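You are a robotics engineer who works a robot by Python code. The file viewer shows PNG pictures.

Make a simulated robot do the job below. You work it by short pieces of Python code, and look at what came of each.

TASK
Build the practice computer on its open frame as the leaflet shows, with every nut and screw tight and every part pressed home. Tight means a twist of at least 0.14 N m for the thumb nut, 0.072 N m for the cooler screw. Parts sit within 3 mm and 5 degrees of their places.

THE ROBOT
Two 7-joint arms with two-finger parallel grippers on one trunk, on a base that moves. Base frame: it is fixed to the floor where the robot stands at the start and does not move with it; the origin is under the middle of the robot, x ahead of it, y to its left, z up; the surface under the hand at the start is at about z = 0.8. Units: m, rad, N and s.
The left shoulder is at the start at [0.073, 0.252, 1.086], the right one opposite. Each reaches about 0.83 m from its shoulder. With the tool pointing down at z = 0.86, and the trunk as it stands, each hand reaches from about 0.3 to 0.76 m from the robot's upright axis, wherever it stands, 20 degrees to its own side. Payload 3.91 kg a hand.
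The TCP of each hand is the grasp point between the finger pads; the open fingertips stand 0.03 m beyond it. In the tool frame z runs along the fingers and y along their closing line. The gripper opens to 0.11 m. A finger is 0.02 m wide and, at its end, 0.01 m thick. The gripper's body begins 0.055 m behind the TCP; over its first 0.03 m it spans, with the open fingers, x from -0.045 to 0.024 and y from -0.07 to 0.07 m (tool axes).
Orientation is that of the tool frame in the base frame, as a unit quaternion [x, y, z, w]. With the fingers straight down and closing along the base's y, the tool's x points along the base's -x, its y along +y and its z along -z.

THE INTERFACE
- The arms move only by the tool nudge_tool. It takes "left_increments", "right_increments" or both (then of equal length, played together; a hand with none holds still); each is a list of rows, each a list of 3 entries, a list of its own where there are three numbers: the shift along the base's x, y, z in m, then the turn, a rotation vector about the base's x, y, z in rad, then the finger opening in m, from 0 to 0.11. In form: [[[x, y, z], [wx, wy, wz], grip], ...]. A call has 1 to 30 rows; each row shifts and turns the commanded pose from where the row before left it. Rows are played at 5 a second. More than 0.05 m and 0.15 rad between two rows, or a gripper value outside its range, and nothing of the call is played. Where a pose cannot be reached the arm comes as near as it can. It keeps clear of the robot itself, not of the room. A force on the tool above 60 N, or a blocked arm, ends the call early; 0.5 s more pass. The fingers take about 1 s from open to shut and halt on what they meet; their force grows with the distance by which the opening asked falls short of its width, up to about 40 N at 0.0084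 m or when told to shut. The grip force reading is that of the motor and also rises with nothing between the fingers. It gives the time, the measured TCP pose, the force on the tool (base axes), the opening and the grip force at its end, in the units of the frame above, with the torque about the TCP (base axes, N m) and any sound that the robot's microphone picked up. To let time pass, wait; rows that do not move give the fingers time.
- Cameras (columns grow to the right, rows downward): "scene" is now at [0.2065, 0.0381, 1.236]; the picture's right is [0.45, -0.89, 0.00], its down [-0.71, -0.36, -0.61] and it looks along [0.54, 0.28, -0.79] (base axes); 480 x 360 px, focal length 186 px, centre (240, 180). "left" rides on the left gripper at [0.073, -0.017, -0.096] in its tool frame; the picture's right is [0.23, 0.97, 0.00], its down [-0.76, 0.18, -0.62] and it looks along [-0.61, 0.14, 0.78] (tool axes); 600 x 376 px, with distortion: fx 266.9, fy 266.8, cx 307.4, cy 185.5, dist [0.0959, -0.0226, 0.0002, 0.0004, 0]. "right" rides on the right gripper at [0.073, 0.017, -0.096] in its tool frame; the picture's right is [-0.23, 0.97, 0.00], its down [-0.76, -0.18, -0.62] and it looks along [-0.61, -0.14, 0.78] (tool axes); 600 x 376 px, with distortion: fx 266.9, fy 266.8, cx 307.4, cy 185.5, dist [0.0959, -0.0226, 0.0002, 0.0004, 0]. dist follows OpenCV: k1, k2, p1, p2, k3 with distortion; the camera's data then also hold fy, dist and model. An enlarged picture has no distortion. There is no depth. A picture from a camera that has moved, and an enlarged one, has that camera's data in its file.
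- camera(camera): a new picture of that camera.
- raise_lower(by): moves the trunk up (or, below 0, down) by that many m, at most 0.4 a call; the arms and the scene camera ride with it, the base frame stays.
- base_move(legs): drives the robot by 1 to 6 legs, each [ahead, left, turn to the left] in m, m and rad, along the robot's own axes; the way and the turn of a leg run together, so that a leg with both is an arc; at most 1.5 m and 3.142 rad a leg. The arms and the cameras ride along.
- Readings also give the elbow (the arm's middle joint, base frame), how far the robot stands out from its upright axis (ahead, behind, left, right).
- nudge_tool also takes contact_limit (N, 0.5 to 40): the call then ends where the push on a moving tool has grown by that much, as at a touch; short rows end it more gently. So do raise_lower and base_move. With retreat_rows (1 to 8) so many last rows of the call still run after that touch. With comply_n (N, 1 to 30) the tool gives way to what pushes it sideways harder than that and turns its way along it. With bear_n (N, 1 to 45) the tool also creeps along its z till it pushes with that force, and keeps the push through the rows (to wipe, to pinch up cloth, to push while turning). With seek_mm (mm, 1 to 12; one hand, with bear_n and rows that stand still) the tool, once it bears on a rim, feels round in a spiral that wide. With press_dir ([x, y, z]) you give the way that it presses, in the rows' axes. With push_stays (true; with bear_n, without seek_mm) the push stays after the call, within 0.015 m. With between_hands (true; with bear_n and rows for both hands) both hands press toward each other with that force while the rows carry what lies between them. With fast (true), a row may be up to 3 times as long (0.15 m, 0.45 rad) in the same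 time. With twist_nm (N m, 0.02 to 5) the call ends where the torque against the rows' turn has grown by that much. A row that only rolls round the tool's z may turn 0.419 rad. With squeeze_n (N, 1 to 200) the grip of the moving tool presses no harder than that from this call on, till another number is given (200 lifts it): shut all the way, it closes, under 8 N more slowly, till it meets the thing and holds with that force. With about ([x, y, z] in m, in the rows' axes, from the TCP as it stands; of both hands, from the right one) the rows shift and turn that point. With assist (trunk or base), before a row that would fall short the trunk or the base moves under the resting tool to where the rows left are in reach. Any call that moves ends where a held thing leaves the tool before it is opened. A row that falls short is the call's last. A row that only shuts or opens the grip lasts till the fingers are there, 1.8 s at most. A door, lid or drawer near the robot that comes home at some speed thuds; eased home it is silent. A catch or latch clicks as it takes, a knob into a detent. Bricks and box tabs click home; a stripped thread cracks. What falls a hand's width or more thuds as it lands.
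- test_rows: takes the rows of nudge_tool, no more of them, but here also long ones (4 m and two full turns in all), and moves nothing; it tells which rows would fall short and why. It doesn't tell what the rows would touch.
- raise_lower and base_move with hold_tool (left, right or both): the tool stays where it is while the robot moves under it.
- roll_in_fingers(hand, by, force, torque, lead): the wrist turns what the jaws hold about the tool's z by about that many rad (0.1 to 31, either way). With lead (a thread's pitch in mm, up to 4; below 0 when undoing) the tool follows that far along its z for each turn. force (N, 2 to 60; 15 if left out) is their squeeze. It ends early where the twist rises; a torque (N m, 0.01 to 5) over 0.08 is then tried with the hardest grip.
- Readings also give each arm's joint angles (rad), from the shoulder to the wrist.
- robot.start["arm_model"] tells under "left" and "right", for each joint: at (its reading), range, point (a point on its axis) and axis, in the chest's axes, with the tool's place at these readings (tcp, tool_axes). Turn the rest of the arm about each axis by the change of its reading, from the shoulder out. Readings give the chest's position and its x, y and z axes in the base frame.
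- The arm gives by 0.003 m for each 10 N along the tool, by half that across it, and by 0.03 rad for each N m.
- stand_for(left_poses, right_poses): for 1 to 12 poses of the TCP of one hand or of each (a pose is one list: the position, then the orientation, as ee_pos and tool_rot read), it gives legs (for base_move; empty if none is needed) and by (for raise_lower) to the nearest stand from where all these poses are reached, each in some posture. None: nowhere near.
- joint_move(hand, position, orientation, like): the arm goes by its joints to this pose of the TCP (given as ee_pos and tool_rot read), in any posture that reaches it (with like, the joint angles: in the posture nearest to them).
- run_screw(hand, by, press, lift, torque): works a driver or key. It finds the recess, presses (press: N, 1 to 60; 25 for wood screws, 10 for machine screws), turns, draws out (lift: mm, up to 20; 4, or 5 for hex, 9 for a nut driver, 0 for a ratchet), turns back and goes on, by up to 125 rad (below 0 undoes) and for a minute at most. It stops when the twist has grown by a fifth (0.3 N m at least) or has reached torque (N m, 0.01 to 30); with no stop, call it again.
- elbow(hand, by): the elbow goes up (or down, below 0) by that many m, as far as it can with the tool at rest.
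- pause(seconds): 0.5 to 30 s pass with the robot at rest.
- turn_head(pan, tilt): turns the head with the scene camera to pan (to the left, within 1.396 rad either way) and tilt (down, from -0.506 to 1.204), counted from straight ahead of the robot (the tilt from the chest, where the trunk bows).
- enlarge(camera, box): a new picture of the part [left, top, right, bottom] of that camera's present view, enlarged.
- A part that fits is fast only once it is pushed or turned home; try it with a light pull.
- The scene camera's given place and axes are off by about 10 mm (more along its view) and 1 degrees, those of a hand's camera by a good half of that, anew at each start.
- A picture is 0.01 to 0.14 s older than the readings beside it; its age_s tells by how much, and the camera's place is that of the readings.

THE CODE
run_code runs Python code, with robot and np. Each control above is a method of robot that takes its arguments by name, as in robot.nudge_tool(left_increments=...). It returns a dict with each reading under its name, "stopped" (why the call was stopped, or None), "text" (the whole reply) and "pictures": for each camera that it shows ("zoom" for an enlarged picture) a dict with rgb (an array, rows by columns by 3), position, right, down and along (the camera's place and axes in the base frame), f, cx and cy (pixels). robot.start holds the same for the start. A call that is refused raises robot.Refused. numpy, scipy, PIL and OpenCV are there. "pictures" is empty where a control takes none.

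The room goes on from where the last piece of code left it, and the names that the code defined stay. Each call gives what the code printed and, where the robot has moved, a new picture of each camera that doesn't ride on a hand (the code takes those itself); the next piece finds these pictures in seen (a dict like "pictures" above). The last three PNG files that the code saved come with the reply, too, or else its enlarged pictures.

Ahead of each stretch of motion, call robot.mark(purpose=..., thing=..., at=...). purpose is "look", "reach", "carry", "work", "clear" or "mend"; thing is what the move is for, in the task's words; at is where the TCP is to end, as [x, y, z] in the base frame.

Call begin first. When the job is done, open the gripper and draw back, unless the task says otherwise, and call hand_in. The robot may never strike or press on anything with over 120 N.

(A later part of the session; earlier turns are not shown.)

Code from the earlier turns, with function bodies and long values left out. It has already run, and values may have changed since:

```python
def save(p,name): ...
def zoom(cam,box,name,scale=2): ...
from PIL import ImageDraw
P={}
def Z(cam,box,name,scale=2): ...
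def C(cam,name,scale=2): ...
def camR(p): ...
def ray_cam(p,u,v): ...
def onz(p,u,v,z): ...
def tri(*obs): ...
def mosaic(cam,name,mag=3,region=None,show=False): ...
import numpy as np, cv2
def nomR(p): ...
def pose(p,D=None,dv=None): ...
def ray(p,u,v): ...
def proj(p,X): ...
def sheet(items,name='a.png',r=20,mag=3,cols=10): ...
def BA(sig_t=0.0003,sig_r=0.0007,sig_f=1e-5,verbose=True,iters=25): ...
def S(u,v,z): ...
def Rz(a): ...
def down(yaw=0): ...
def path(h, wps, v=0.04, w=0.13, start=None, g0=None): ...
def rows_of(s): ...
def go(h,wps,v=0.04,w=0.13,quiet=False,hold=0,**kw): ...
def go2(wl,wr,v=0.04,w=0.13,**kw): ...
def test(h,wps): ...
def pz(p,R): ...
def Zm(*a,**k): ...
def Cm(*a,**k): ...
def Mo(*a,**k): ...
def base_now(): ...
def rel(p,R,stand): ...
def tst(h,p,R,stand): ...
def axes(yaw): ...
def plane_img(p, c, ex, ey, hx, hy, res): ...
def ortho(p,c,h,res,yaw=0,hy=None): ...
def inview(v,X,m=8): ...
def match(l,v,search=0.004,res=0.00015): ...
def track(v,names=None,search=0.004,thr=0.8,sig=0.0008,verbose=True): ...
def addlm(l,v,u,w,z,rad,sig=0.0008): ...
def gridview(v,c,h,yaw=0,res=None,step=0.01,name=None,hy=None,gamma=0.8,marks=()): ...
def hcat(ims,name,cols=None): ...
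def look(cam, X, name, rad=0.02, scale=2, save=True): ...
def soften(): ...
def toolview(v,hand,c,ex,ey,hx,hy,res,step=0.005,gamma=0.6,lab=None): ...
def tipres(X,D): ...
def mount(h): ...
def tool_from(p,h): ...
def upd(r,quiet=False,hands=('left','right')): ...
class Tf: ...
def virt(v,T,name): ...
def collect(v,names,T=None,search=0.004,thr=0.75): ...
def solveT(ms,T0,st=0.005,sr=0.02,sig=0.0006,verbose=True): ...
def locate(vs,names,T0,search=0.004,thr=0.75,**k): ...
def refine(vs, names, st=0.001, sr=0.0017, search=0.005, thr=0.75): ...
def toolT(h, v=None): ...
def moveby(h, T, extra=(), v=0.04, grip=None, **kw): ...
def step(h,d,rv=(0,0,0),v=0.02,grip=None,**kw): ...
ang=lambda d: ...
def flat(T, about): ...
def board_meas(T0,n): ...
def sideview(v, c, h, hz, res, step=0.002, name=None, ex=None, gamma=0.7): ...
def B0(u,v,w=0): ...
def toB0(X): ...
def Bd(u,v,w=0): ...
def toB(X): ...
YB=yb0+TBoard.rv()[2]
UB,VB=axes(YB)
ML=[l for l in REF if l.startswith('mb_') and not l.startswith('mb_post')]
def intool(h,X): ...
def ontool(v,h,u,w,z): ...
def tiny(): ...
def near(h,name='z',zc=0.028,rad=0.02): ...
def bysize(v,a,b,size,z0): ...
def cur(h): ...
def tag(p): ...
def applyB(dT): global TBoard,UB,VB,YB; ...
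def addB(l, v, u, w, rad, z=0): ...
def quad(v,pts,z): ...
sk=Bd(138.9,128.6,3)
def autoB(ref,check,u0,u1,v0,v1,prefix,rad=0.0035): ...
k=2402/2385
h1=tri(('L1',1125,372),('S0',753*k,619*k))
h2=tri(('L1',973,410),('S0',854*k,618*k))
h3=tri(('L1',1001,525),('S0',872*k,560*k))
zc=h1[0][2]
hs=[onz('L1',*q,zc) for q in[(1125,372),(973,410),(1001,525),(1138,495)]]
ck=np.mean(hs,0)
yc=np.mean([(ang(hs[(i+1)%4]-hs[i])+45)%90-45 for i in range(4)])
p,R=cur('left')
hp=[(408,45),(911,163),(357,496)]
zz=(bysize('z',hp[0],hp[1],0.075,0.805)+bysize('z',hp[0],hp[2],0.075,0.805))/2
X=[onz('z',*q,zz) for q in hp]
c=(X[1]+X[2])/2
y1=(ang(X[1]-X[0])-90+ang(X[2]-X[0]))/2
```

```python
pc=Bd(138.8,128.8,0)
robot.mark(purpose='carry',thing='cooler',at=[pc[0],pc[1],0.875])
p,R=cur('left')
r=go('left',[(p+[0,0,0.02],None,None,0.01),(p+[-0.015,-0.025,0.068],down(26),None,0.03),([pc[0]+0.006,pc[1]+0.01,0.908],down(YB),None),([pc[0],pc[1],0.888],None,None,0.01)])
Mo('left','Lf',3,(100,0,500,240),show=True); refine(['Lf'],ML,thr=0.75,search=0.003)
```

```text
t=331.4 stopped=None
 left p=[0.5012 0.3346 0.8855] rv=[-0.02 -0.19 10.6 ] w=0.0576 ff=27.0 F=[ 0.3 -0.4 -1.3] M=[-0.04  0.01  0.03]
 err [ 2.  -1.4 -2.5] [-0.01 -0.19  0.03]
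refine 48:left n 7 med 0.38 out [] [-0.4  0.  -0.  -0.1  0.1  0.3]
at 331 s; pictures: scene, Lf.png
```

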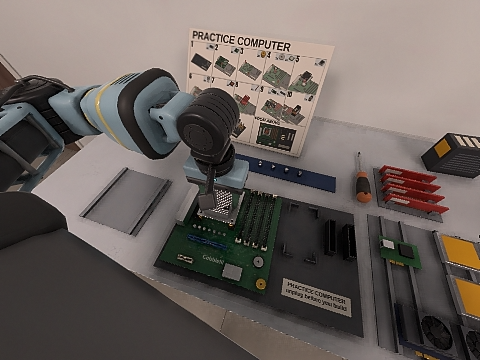

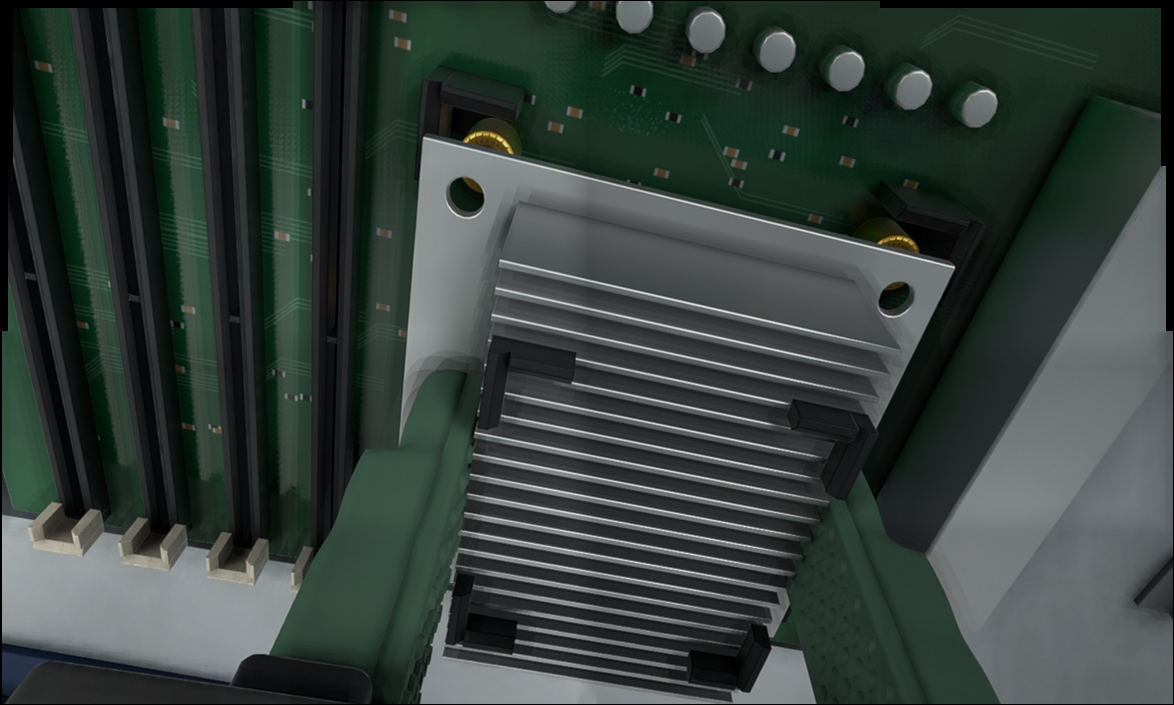

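```python
hp=[(465,197),(896,299)]
zz=bysize('Lf',hp[0],hp[1],0.075,0.847); X=[onz('Lf',*q,zz) for q in hp]; print(zz,toB(X[0]),toB(X[1]),toolT('left').t)
e=(X[1]-X[0])/np.linalg.norm(X[1]-X[0]); c=(X[0]+X[1])/2+0.0375*np.array([e[1],-e[0],0]); pc=Bd(139.1,128.8); dyaw=YB-(ang(e)-90); d=pc-c; d[2]=0; print(d*1000,dyaw)
p,R=cur('left'); q=p+d
r=go('left',[(q+[0,0,-0.002],Rz(dyaw)*R,None,0.0015),(q+[0,0,-0.015],None,None,0.0012)],contact_limit=5)
Mo('left','Lf',3,(100,0,500,240),show=True); refine(['Lf'],ML,thr=0.75,search=0.003)
zz=bysize('Lf',hp[0],hp[1],0.075,0.847); X=[onz('Lf',*q,zz) for q in hp]; print(zz,toB(X[0]),toB(X[1]),toolT('left').t)
```

```text
0.8460353964008093 [103.9364  89.6556  23.3891] [104.04   164.6555  23.3891] [0.5007 0.3346 0.8855]
[-2.6588  1.2294  0.    ] 0.07913273012044542
t=333.9 stopped=stopped in row 10 (left hand): the force on the tool changed by as much as was asked; the commanded pose now lies on the row's line, as far along as the tool got
 left p=[0.4977 0.3375 0.8795] rv=[ 0.   -0.21 10.74] w=0.0576 ff=27.1 F=[ 0.4 -0.8 -1.8] M=[ 0.    0.03 -0.01]
 >> stopped in row 10 (left hand): the force on the tool changed by as much as was asked; the commanded pose now lies on the row's line, as far along as the tool got
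 err [-0.8  1.6  9. ] [ 0.03 -0.02  0.06]
refine 49:left n 6 med 0.46 out [] [ 0.7 -0.5  0.8 -0.  -0.  -1.6]
0.8409110264050107 [102.1757  92.2401  18.2648] [102.2409 167.2401  18.2648] [0.4984 0.3368 0.8804]
at 334 s; pictures: scene, Lf.png
```

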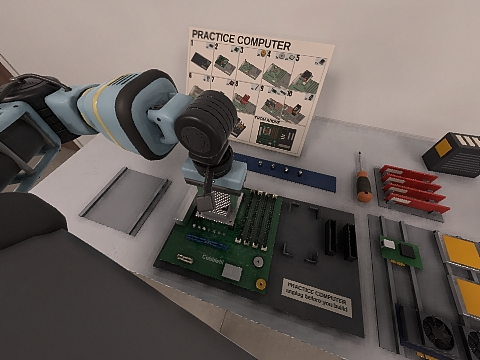

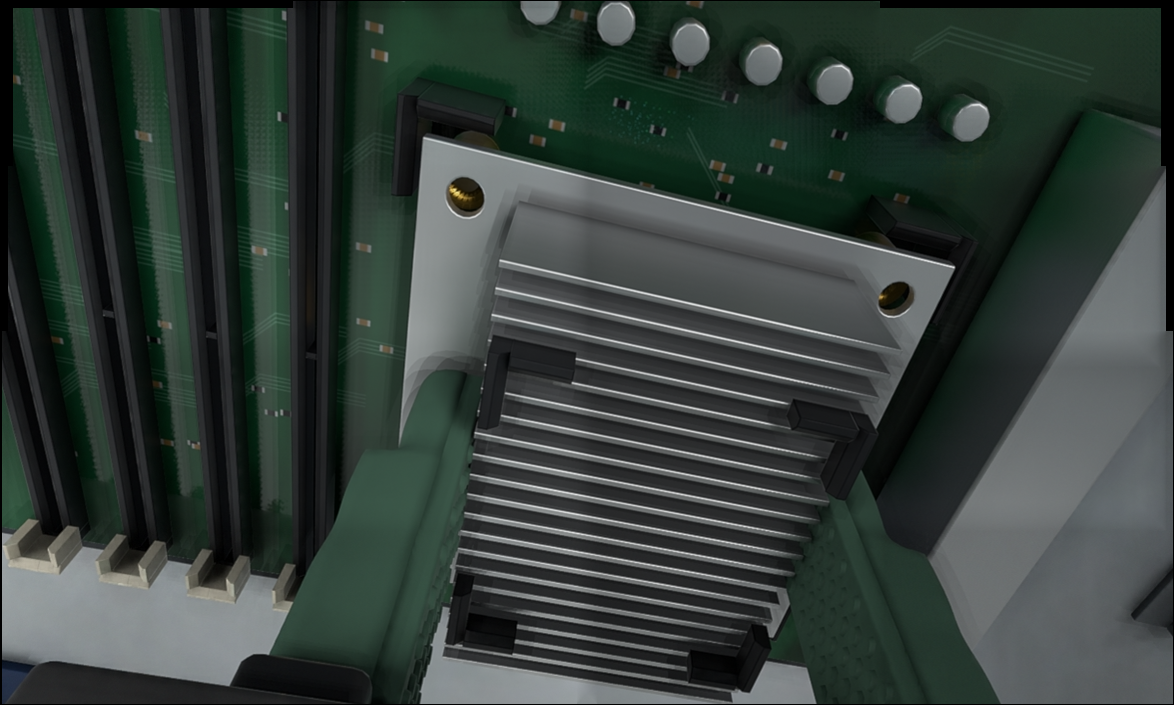

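```python
p,R=cur('left'); q=p-0.0005*UB-0.0009*VB
r=go('left',[(q,None,None),(q+[0,0,-0.009],None,None,0.001)],contact_limit=10)
Mo('left','Lf',3,(100,0,500,240),show=True); refine(['Lf'],ML,thr=0.75,search=0.003)
zz=bysize('Lf',hp[0],hp[1],0.075,0.847); X=[onz('Lf',*q,zz) for q in hp]; print(zz,toB(X[0]),toB(X[1]),toolT('left').t)
```

```text
t=336.3 stopped=stopped in row 10 (left hand): the force on the tool changed by as much as was asked; the commanded pose now lies on the row's line, as far along as the tool got
 left p=[0.4973 0.3364 0.8756] rv=[-0.11  0.06 10.4 ] w=0.0576 ff=27.4 F=[-0.5 -0.8  0.1] M=[ 0.07 -0.06 -0.06]
 >> stopped in row 10 (left hand): the force on the tool changed by as much as was asked; the commanded pose now lies on the row's line, as far along as the tool got
 err [-0.1 -0.1  5.1] [-0.14  0.25 -0.34]
refine 50:left n 6 med 0.38 out [] [ 0.9 -0.3  0.8 -0.1 -0.1 -0.4]
0.8370751183821674 [101.4684  91.6643  14.4288] [101.8597 166.6633  14.4288] [0.4982 0.3361 0.8764]
at 336 s; pictures: scene, Lf.png
```

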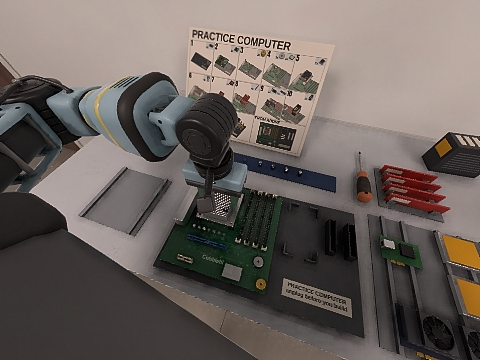

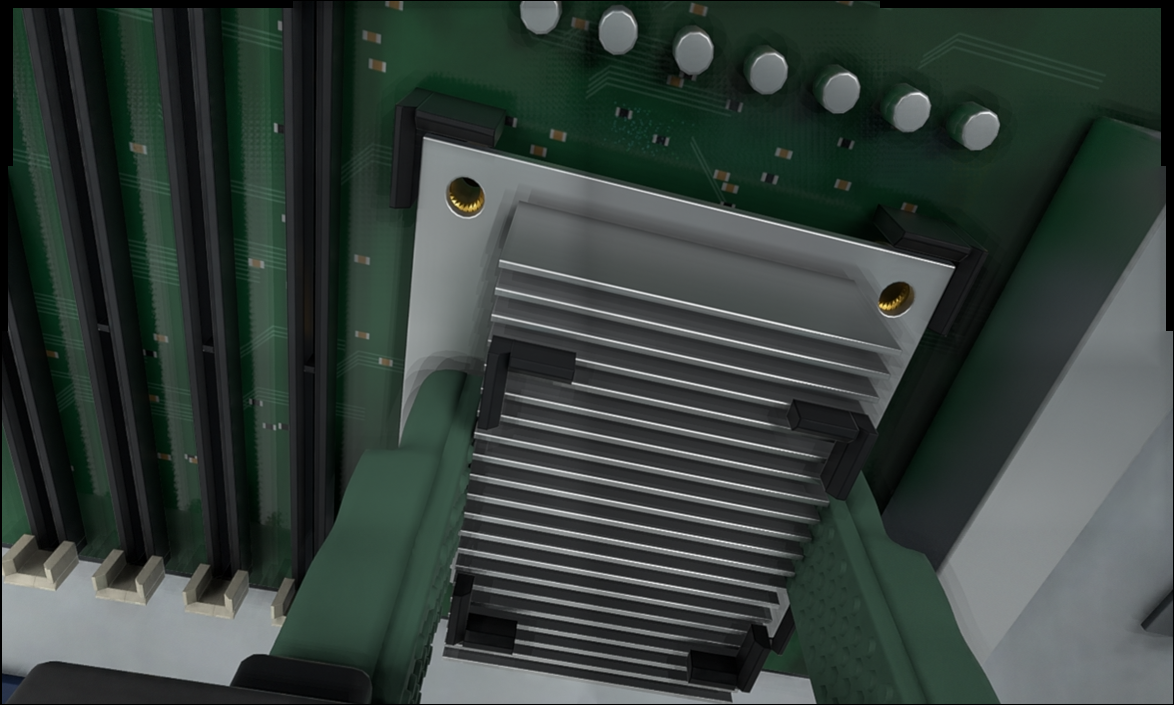

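```python
CH={'nr':toB(X[0]),'nl':toB(X[1])}
ev=(CH['nl']-CH['nr'])/75; eu=np.array([ev[1],-ev[0],0]); CH['fr']=CH['nr']+75*eu; CH['fl']=CH['nl']+75*eu; print(CH)
SC=[]
for (a,b) in [((835,644),(1134,639)),((769,640),(1187,649)),((703,637),(1241,661)),((636,634),(1296,673))]:
    x,e=tri(('L0',*a),('S0',b[0]*k,b[1]*k)); x=onz('L0',*a,0.8155); SC.append(x); print(x,e)
x,e=tri(('zr',817,574),('L0',769,640),('S0',1187*k,649*k)); print(x,e)
x,e=tri(('zr',450,637),('L0',703,637),('S0',1241*k,661*k)); print(x,e)
hcat([sideview('zr',x,0.012,0.02,0.00006),gridview('zr',x,0.012,0,res=0.00006,step=0.002)],'a')
for n in('nr','fr'):
    h=Bd(*CH[n]); print(n,test('left',[(cur('left')[0]+[0,0,0.04],None,None),(h+[0,0,0.08],down(60),None),(h+[0,0,0.04],down(100.6),None)]))
print(test('left',[(cur('left')[0]+[0,0,0.04],None,None),(SC[2]+[0,0,0.08],down(60),None),(SC[2]+[0,0,0.03],down(100.6),None)]))
```

```text
{'nr': array([101.4684,  91.6643,  14.4288]), 'nl': array([101.8597, 166.6633,  14.4288]), 'fr': array([176.4674,  91.273 ,  14.4288]), 'fl': array([176.8587, 166.272 ,  14.4288])}
[0.69   0.3108 0.8155] [0.0006 0.0006]
[0.6956 0.2711 0.8155] [0. 0.]
[0.7021 0.2317 0.8155] [0.0002 0.0002]
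[0.7086 0.1919 0.8155] [0.0004 0.0004]
[0.6956 0.2711 0.8165] [0.0015 0.0007 0.0008]
[0.7014 0.2316 0.8166] [0.0013 0.0004 0.0011]
nr left hand would fall short: row 3 (row 3: joint 1, 7 at its end (1 is at the shoulder); short by 0.007 m and 0.122 rad; another posture of the arm reaches the last pose; with assist the robot looks for a place from which the rows are in reach)
fr every row is in reach
every row is in reach
at 336 s; pictures: scene, a.png
```

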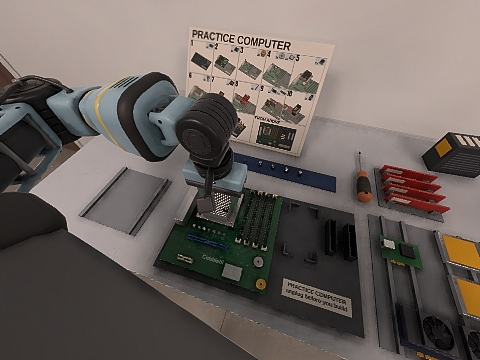

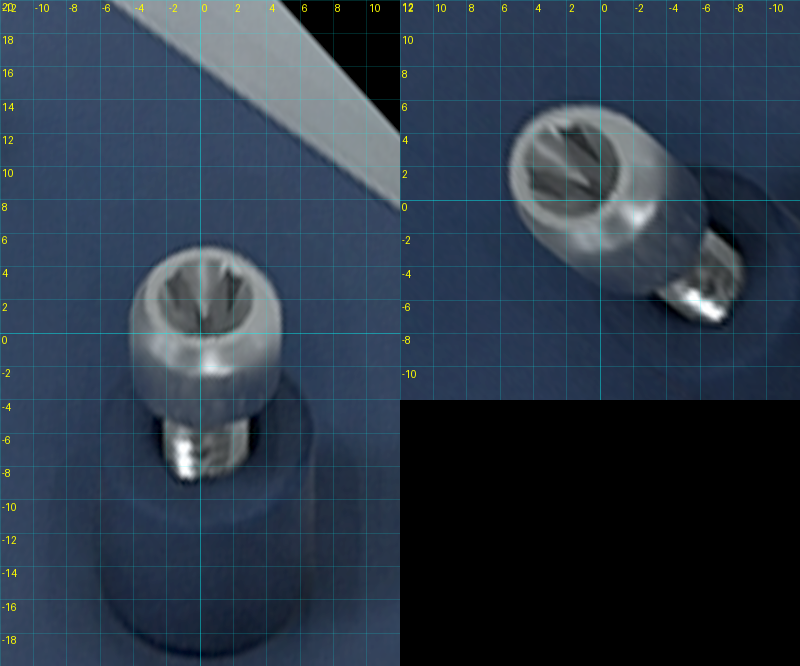

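```python
YS=YB-90
p,R=cur('left')
robot.mark(purpose='clear',thing='cooler',at=(p+[0,0,0.045]).tolist())
r=go('left',[(None,None,0.068),(None,None,0.07),(None,None,0.07),(p+[0,0,0.015],None,None,0.008),(p+[0,0,0.042],None,None,0.02)],quiet=True,squeeze_n=200)
s0=SC[0].copy(); s0[2]=0.8185; s0[:2]-=0.003*np.array([0.9,0.12])*0
robot.mark(purpose='reach',thing='cooler screw',at=(s0+0.005*VB+[0,0,0.028]).tolist())
r=go('left',[(s0+0.005*VB+[-0.02,0,0.085],down(YS),0.018),(s0+0.005*VB+[0,0,0.06],None,None,0.02),(s0+0.005*VB+[0,0,0.045],None,None,0.01)],w=0.145)
look('left',s0,'z',0.02); look('right',s0,'zr',0.02)
```

```text
t=341.9 stopped=None
 left p=[0.6875 0.3145 0.8639] rv=[  0.33  -0.03 -79.68] w=0.0188 ff=0.0 F=[-0.7 -0.3 -0.2] M=[-0.02  0.01 -0.01]
 err [-1.6 -1.3  0.4] [ 0.22 -0.21 -0.25]
at 342 s; pictures: scene, z.png, zr.png
```

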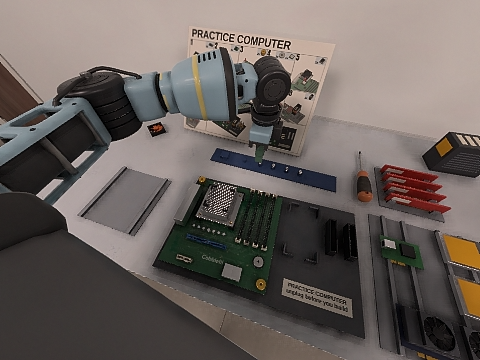

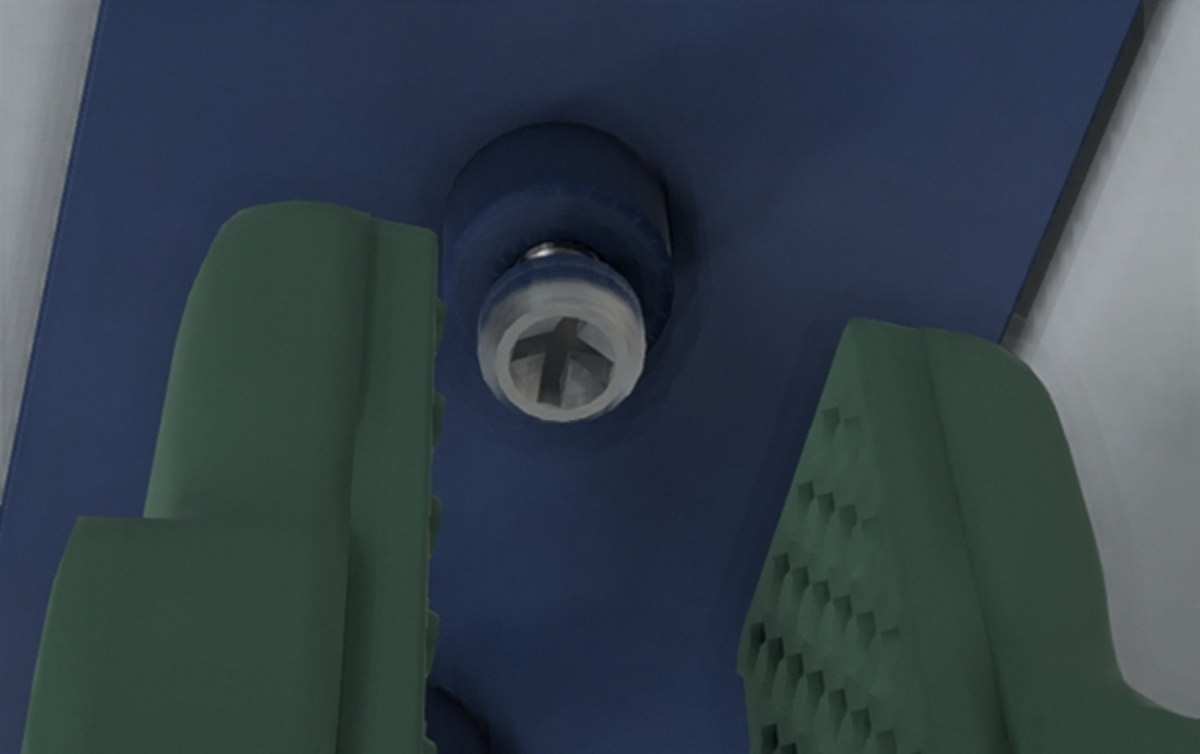

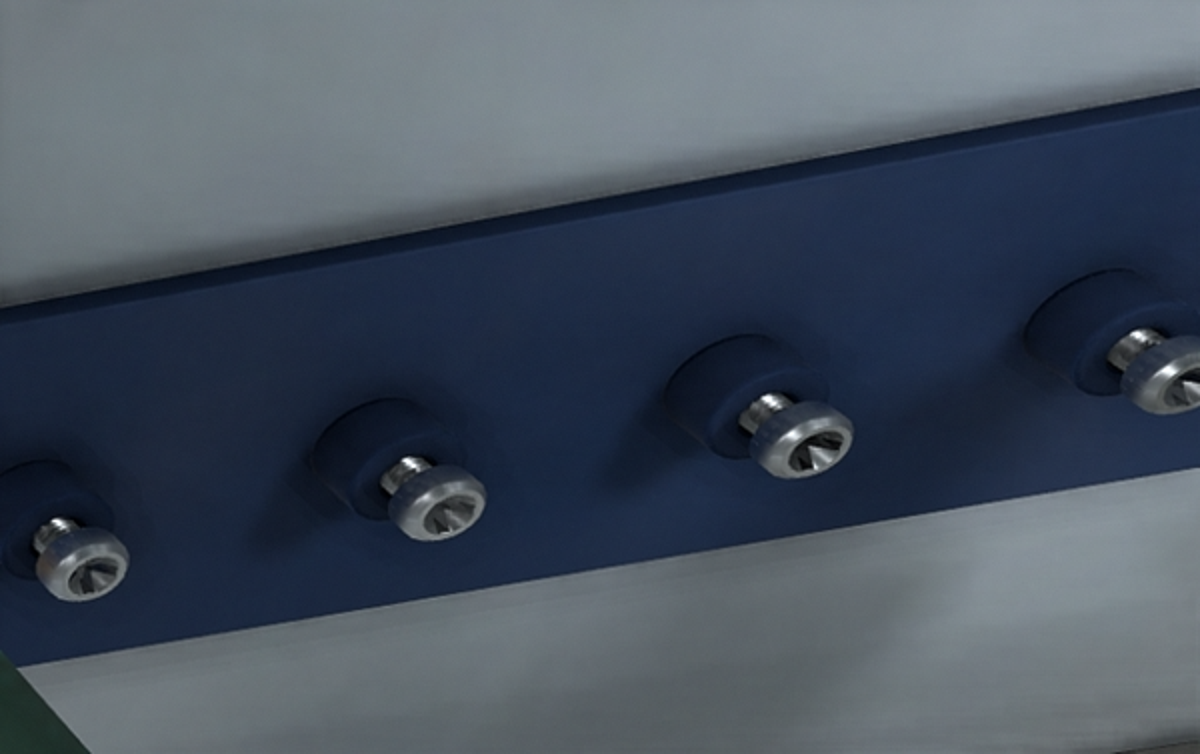

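```python
x,e=tri(('z',562,362),('zr',1194,383)); print(x,e,intool('left',x))
for a in[(816,450),(450,513),(93,576)]: print(onz('zr',*a,x[2]))
zz=bysize('z',(477,335),(647,335),0.009,0.817); print(zz)
look('scene',SC[1],'zs',0.02)
```

```text
[0.6887 0.3104 0.8185] [0.0009 0.0009] [-4.3784  0.265  45.3434]
[0.6958 0.2709 0.8185]
[0.7015 0.2314 0.8185]
[0.7075 0.1918 0.8185]
0.8182399029203461
at 342 s; pictures: zs.png
```

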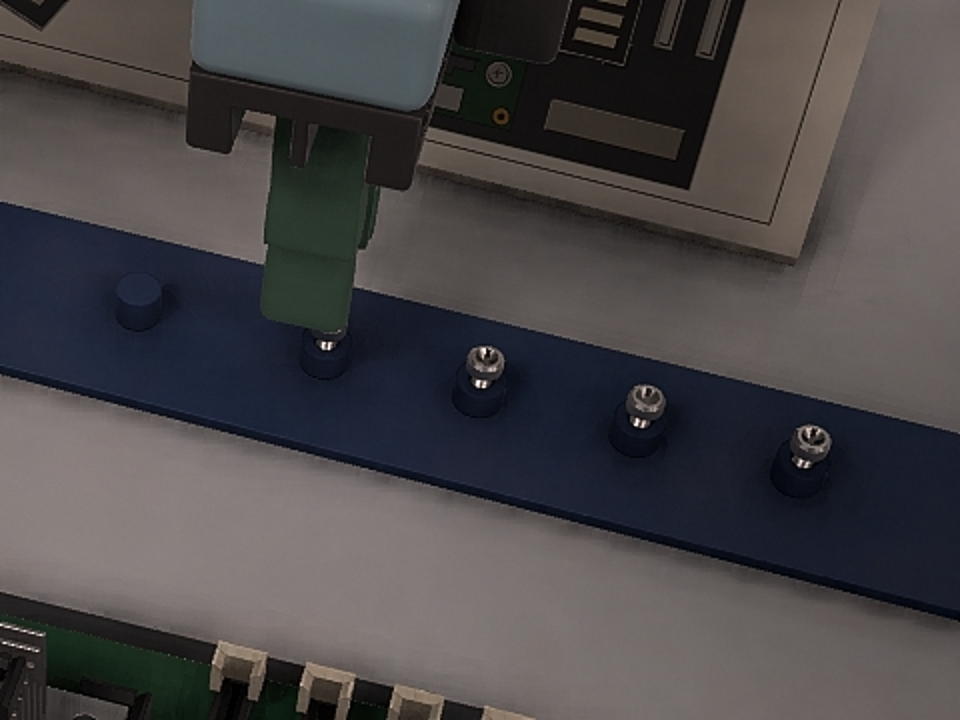

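```python
for i,a in zip((1,2,3),[(816,450),(450,513),(93,576)]): SC[i]=onz('zr',*a,0.8185)
a=onz('z',562,362,0.8185); p,R=cur('left'); print(intool('left',a))
q=a-R.apply([-0.005,0,0.0272])
r=go('left',[(q+[0,0,0.006],None,0.016,0.006),(q,None,None,0.003)])
r=go('left',[(None,None,0.0)],squeeze_n=20)
near('left'); look('right',a,'zr',0.02)
```

```text
[-3.8619 -0.512  45.3738]
t=343.2 stopped=None
 left p=[0.6883 0.3162 0.8453] rv=[  0.47  -0.09 -79.57] w=0.0166 ff=0.1 F=[-0.3 -0.8 -0.6] M=[-0.01 -0.03 -0.03]
 err [ 1.5  0.6 -0.4] [ 0.06 -0.12  0.11]
t=344.4 stopped=None
 left p=[0.6884 0.3161 0.8454] rv=[  0.48  -0.1  -79.58] w=0.0081 ff=30.1 F=[-0.5 -0.3  0.3] M=[ 0.02  0.04 -0.05]
 >> left_mean force: [-0.07, 0.05, -0.17] | right_mean force: [0.0, -0.09, 0.09]
 err [ 0.1 -0.1  0.1] [-0.   -0.01 -0.01]
at 344 s; pictures: scene, z.png, zr.png
```

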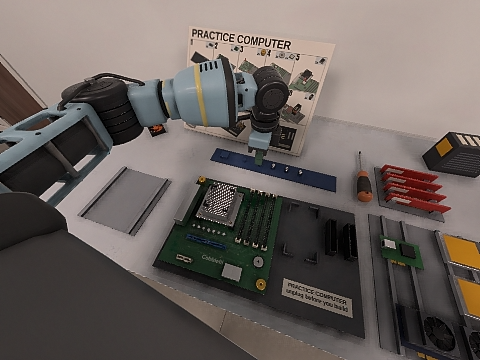

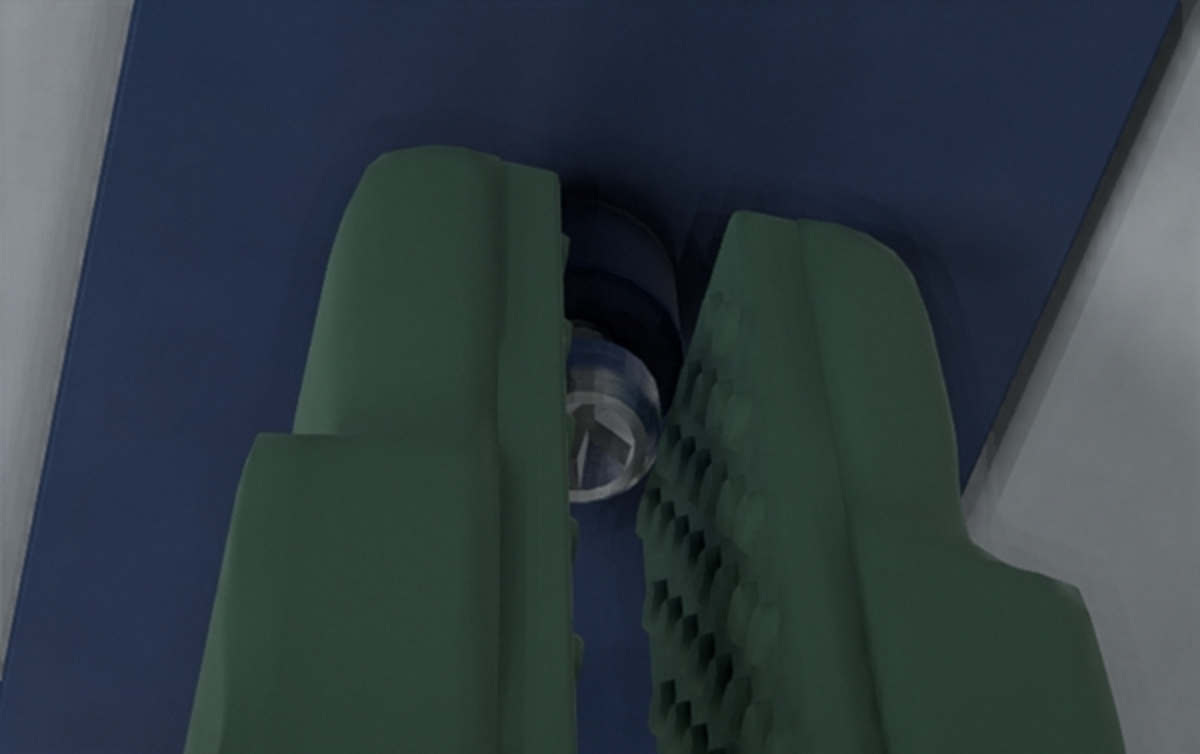

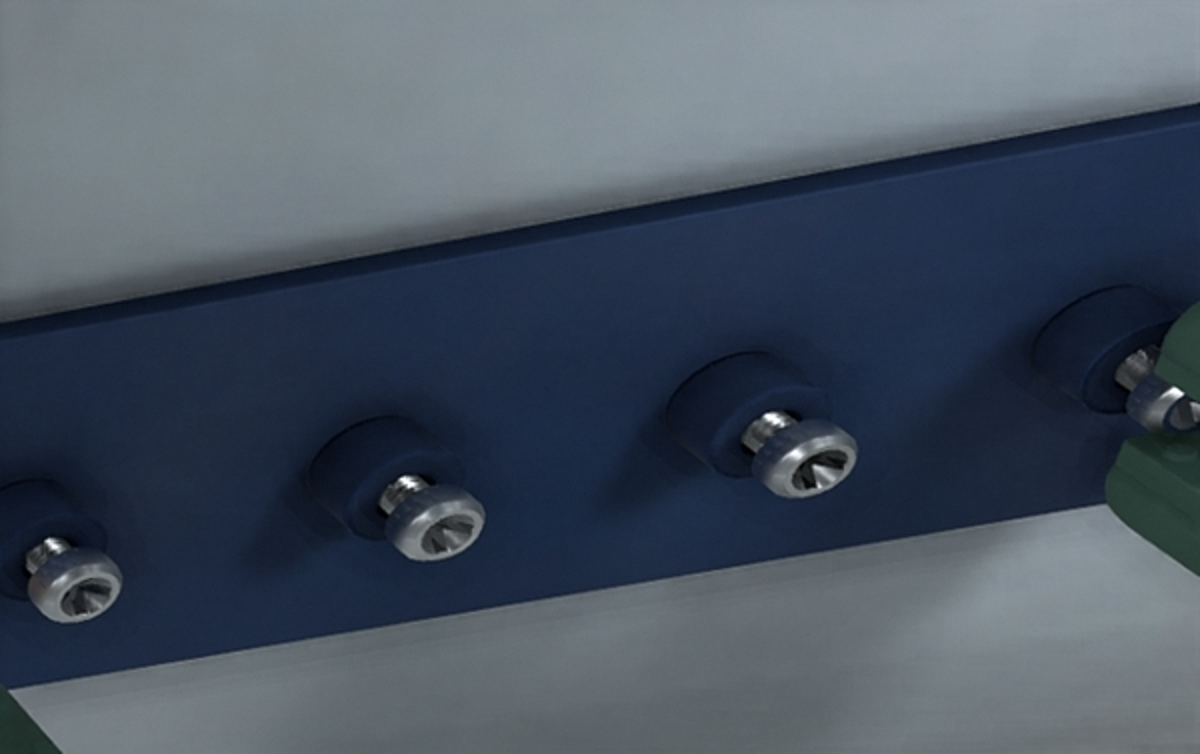

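```python
def carry_screw(hn,off):
    h=Bd(*CH[hn]); q=h-down(YS).apply([off,0,0]); side=1 if hn[1]=='l' else -1
    robot.mark(purpose='carry',thing='cooler screw',at=[q[0],q[1],0.873])
    p,R=cur('left')
    r=go('left',[(p+[0,0,0.016],None,None,0.006),(p+[-0.01,0,0.05],None,None,0.02),(np.array([q[0],q[1],0.925])+0.03*UB+0.006*side*VB,down(YS),None),(np.array([q[0],q[1],0.912])+0.002*side*VB,None,None,0.016),(np.array([q[0],q[1],0.889])+0.0005*side*VB,None,None,0.008)])
    Mo('left','Lg',3,(100,0,500,240)); refine(['Lg'],ML,thr=0.75,search=0.003); near('left',zc=0.04)
    return h
hd=intool('left',ontool('z','left',583,447,0.027)); print(hd)
h=carry_screw('fl',hd[0]/1000); P['Lg']['im'].save('a.png')
```

```text
[-3.9595 -0.16   27.    ]
t=347.9 stopped=None
 left p=[0.5287 0.3835 0.8905] rv=[ -0.36  -0.06 -79.14] w=0.0079 ff=29.6 F=[ 0.2 -0.5  0.3] M=[ 0.01 -0.04 -0.01]
 err [-0.2 -0.7  1.5] [-0.29  0.17  0.29]
refine 55:left n 2 med 0.26 out [] [ 0.6 -0.1 -1.9  0.5 -0.5 -0. ]
at 348 s; pictures: scene, z.png, a.png
```

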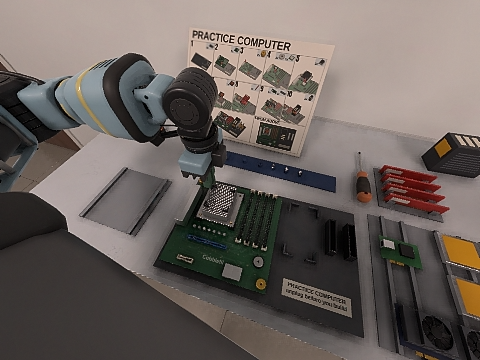

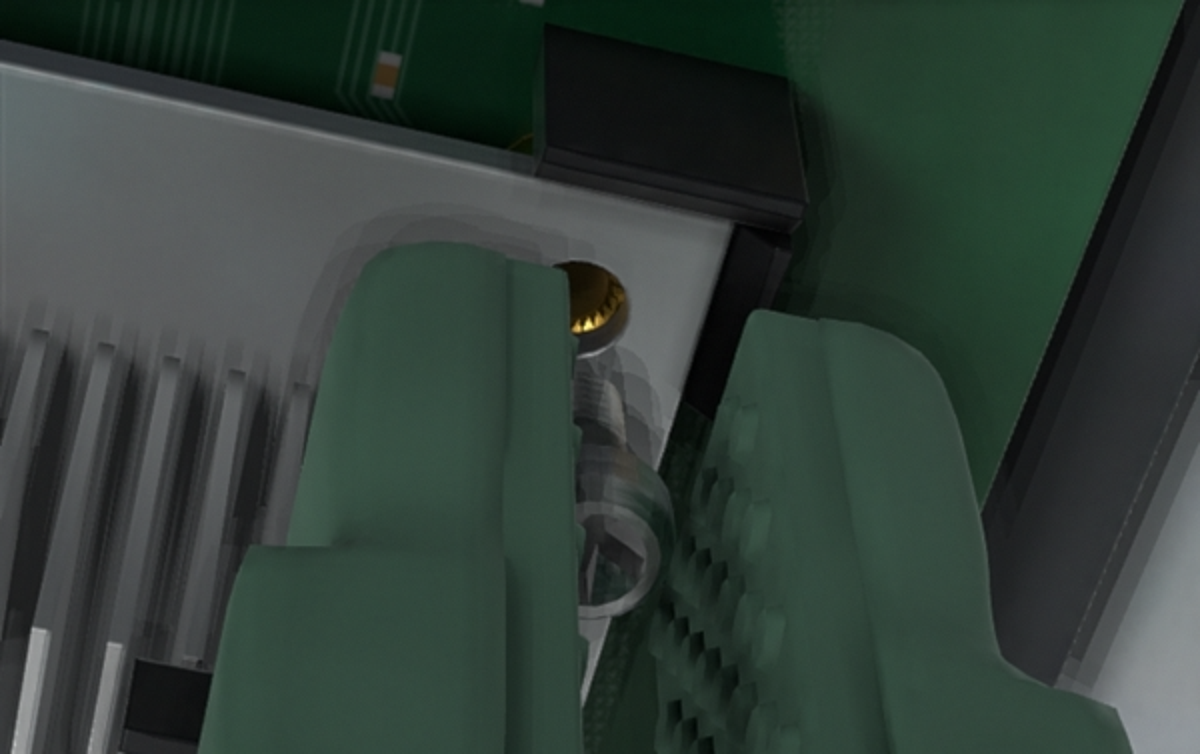

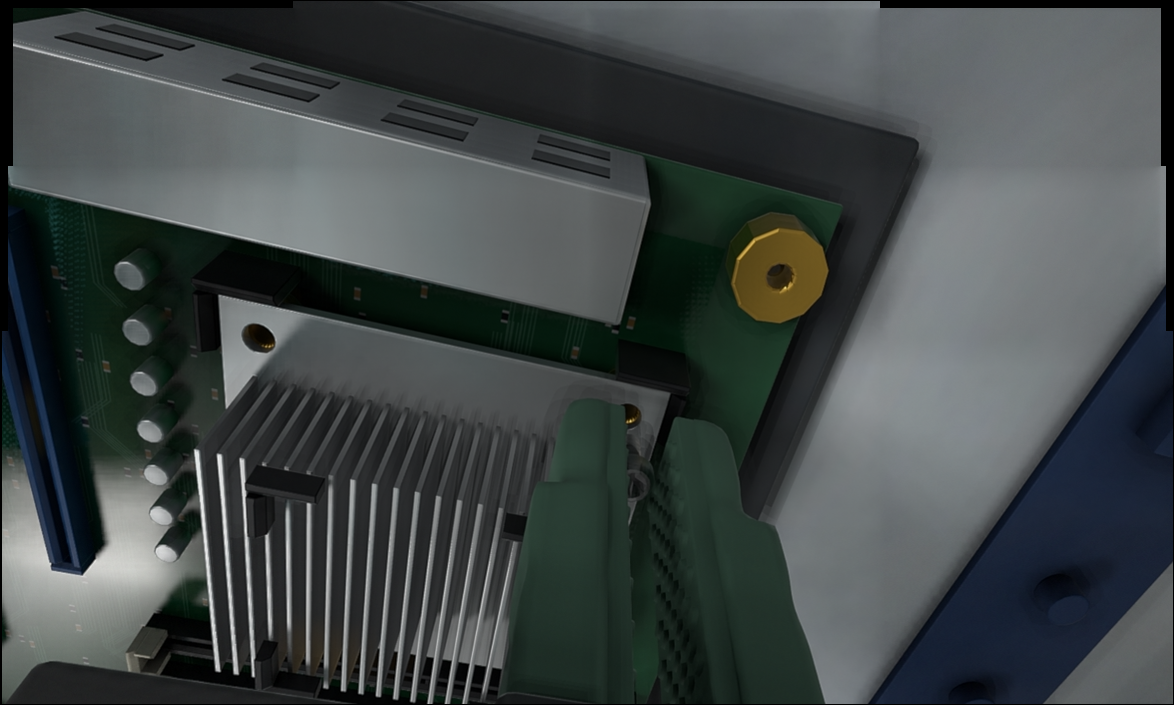

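```python
def depth2(o1,o2,size,z0):
    f=lambda z:np.linalg.norm(onz(*o1,z)-onz(*o2,z)); z1=z0+0.001; return z0+(size-f(z0))*(z1-z0)/(f(z1)-f(z0))
zz=depth2(('z',580,309),('Lg',259,338),0.075,0.837); print(zz,bysize('Lg',(219,295),(670,393),0.090,0.837),h)
hh=onz('z',580,309,0.837); T=toolT('left'); sh=ontool('z','left',593,561,0.027); print(T.inv()(sh)*1000,T.inv()(hh)*1000,(hh-sh)*1000,hh-h)
# where a straight screw's shank would show
a=P['z']['im'].copy(); d=ImageDraw.Draw(a)
for zt,rr in((0.027,0.0035),(0.0313,0.0045),(0.0425,0.0025)):
    pts=[tuple(proj('z',T(T.inv()(sh)*[1,1,0]+[rr*np.cos(t),rr*np.sin(t),zt]))) for t in np.linspace(0,2*np.pi,40)]; d.line(pts,fill=(255,0,0))
a.crop((450,220,800,660)).point(lambda a:int(255*(a/255)**0.6)).resize((700,880)).save('a.png')
```

```text
0.8365002100814439 0.8350956250546078 [0.5297 0.3798 0.8371]
[-4.0248 -0.126  27.    ] [-3.2822 -0.5651 51.6058] [ -0.6331   0.5343 -24.607 ] [-0.0005  0.     -0.0001]
at 348 s; pictures: a.png
```

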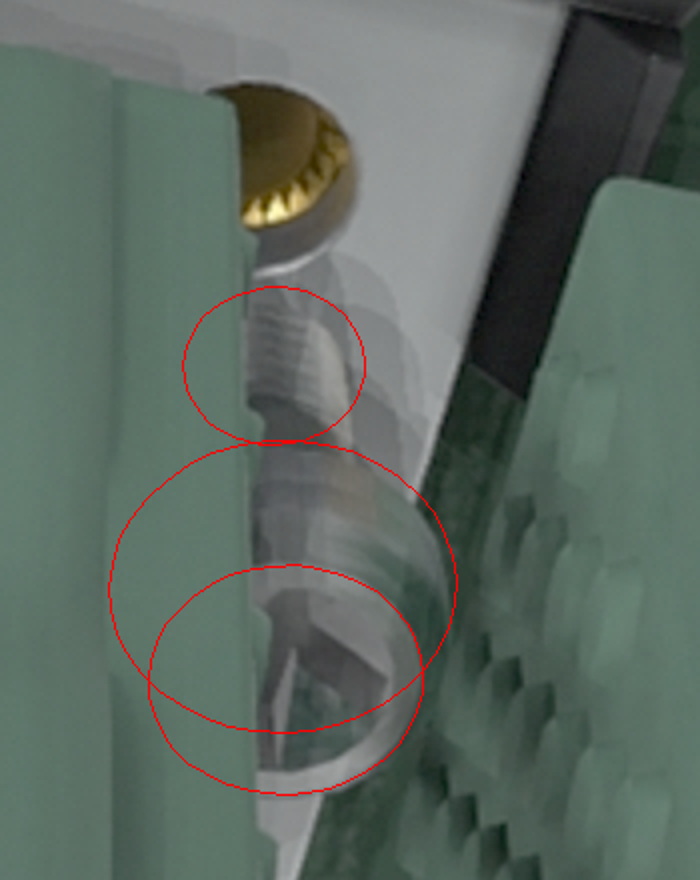

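```python
def lower_screw(d):
    p,R=cur('left'); q=p+np.array([d[0],d[1],0]); z0=toolT('left').t[2]
    r=go('left',[(q+[0,0,-(z0-0.8835)],None,None,0.0025),(q+[0,0,-(z0-0.868)],None,None,0.0013)],contact_limit=3)
    Mo('left','Lg',3,(100,0,500,240)); refine(['Lg'],ML,thr=0.75,search=0.003); near('left',zc=0.04); print(toolT('left').t)
lower_screw((-0.00055,0.0003))
```

```text
t=351.0 stopped=stopped in row 13 (left hand): the force on the tool changed by as much as was asked; the commanded pose now lies on the row's line, as far along as the tool got
 left p=[0.5268 0.3841 0.8733] rv=[ -0.41  -0.05 -79.18] w=0.0079 ff=29.0 F=[ 0.3 -1.3  1.1] M=[-0.02  0.03 -0.02]
 >> stopped in row 13 (left hand): the force on the tool changed by as much as was asked; the commanded pose now lies on the row's line, as far along as the tool got
 err [-1.4  0.3  3.3] [-0.02  0.03 -0.04]
refine 56:left n 1 med 0.12 out [] [ 1.5  0.2 -0.6  0.3 -0.4  0.2]
[0.5284 0.3844 0.8727]
at 351 s; pictures: scene, z.png
```

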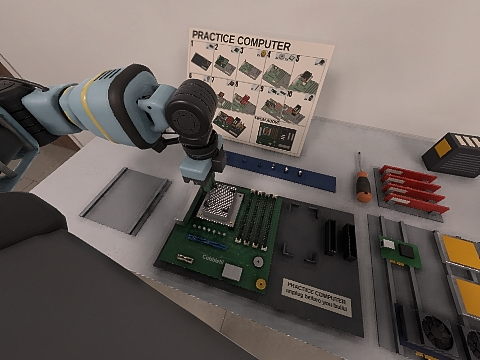

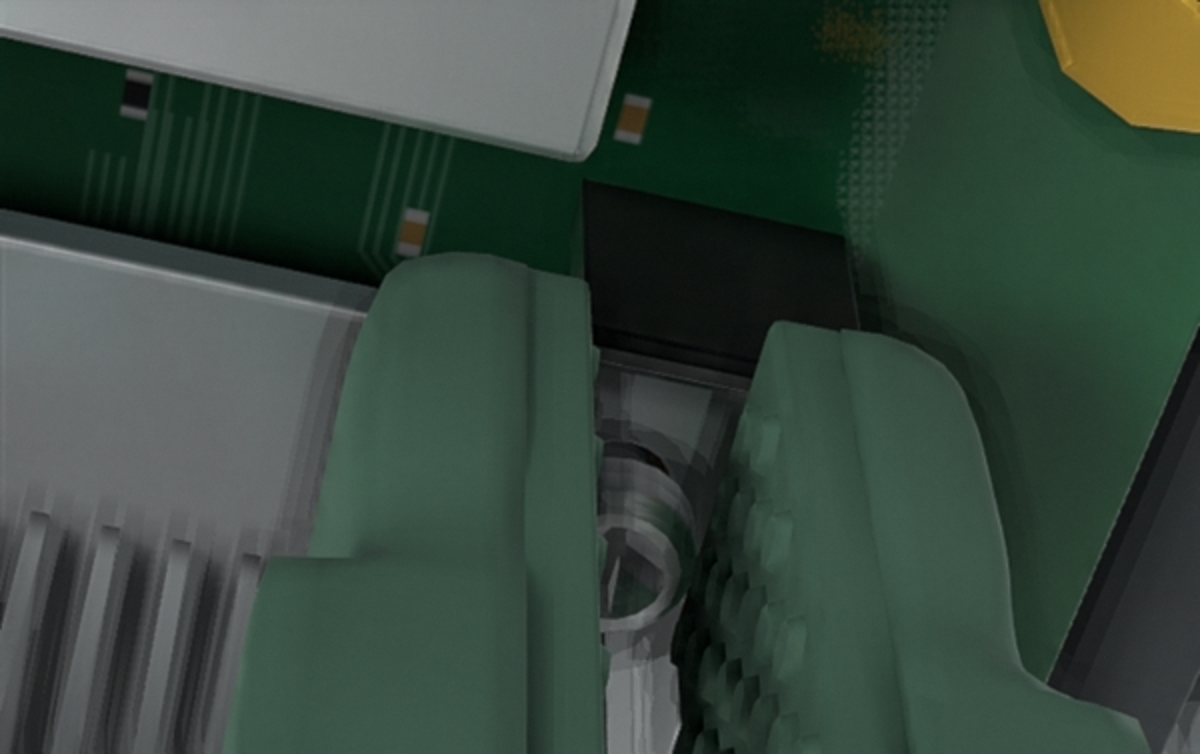

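```python
def release_screw(side):
    p,R=cur('left'); robot.mark(purpose='clear',thing='cooler screw',at=(p+[0,0,0.045]).tolist())
    go('left',[(None,None,0.016),(None,None,0.016),(None,None,0.016),(p+[0,0,0.008]+0.001*side*VB,None,None,0.004),(p+[0,0,0.02]+0.003*side*VB,None,None,0.012)],quiet=True)
    near('left','zp',zc=0.05,rad=0.025)
def to_screw(i,off,side):
    s0=SC[i]; q=s0-down(YS).apply([off,0,0]); p,R=cur('left')
    robot.mark(purpose='reach',thing='cooler screw',at=(q+[0,0,0.027]).tolist())
    go('left',[(p+[0,0,0.022]+0.002*side*VB,None,None,0.022),(q+[-0.025,0.005,0.085],down(YS),None),(q+[0,0,0.06],None,None,0.025),(q+[0,0,0.043],None,None,0.01)])
    look('left',s0,'z',0.02)
release_screw(1); to_screw(1,-0.005,1)
```

```text
t=355.8 stopped=None
 left p=[0.6947 0.2745 0.8599] rv=[  0.24   0.16 -79.59] w=0.0156 ff=0.1 F=[ 0.2 -0.1 -0.1] M=[-0.01 -0.02 -0.01]
 err [-0.2 -1.4 -1.6] [ 0.26 -0.03 -0.16]
at 356 s; pictures: scene, zp.png, z.png
```

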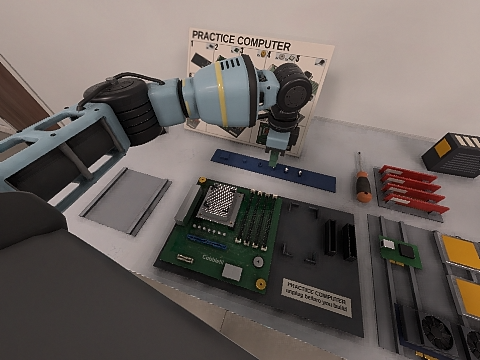

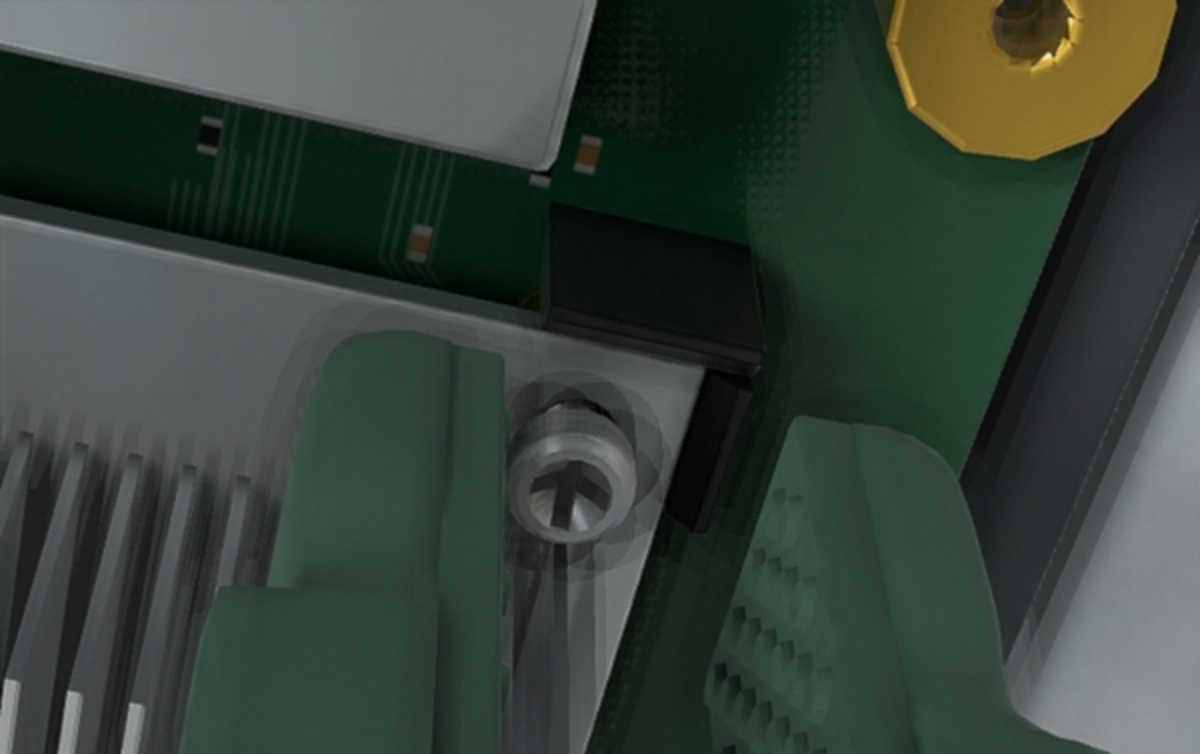

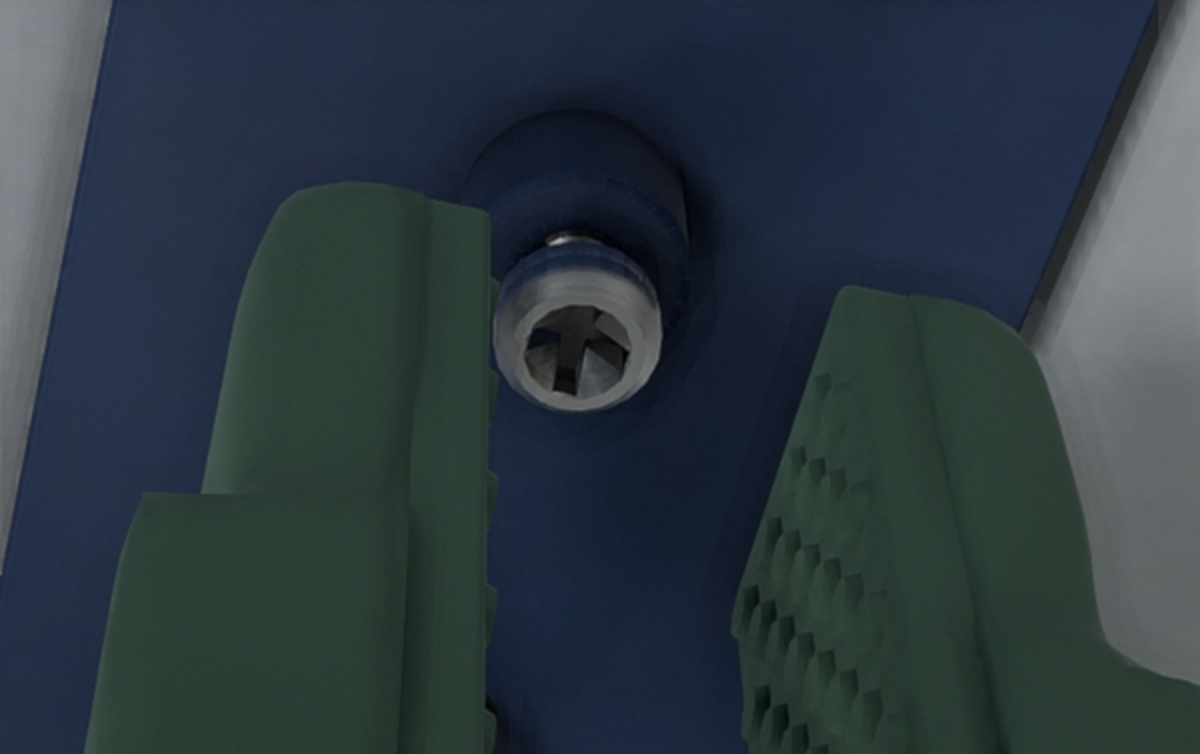

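```python
def grab_screw(uv,off):
    a=onz('z',*uv,0.8185); p,R=cur('left'); print(intool('left',a))
    q=a-R.apply([off,0,0.0272])
    go('left',[(q+[0,0,0.006],None,0.016,0.006),(q,None,None,0.003)],quiet=True)
    go('left',[(None,None,0.0)],squeeze_n=20)
    near('left')
grab_screw((577,351),-0.005)
```

```text
[-2.673  -1.315  41.3507]
t=358.2 stopped=None
 left p=[0.6926 0.277  0.8465] rv=[  0.23   0.   -79.61] w=0.0076 ff=28.1 F=[-0.3  0.3  0. ] M=[0.02 0.01 0.01]
 >> left_mean force: [-0.07, 0.05, -0.13] | right_mean force: [-0.1, 0.03, -0.03]
 err [ 0.1 -0.  -0.1] [-0.  0.  0.]
at 358 s; pictures: scene, z.png
```

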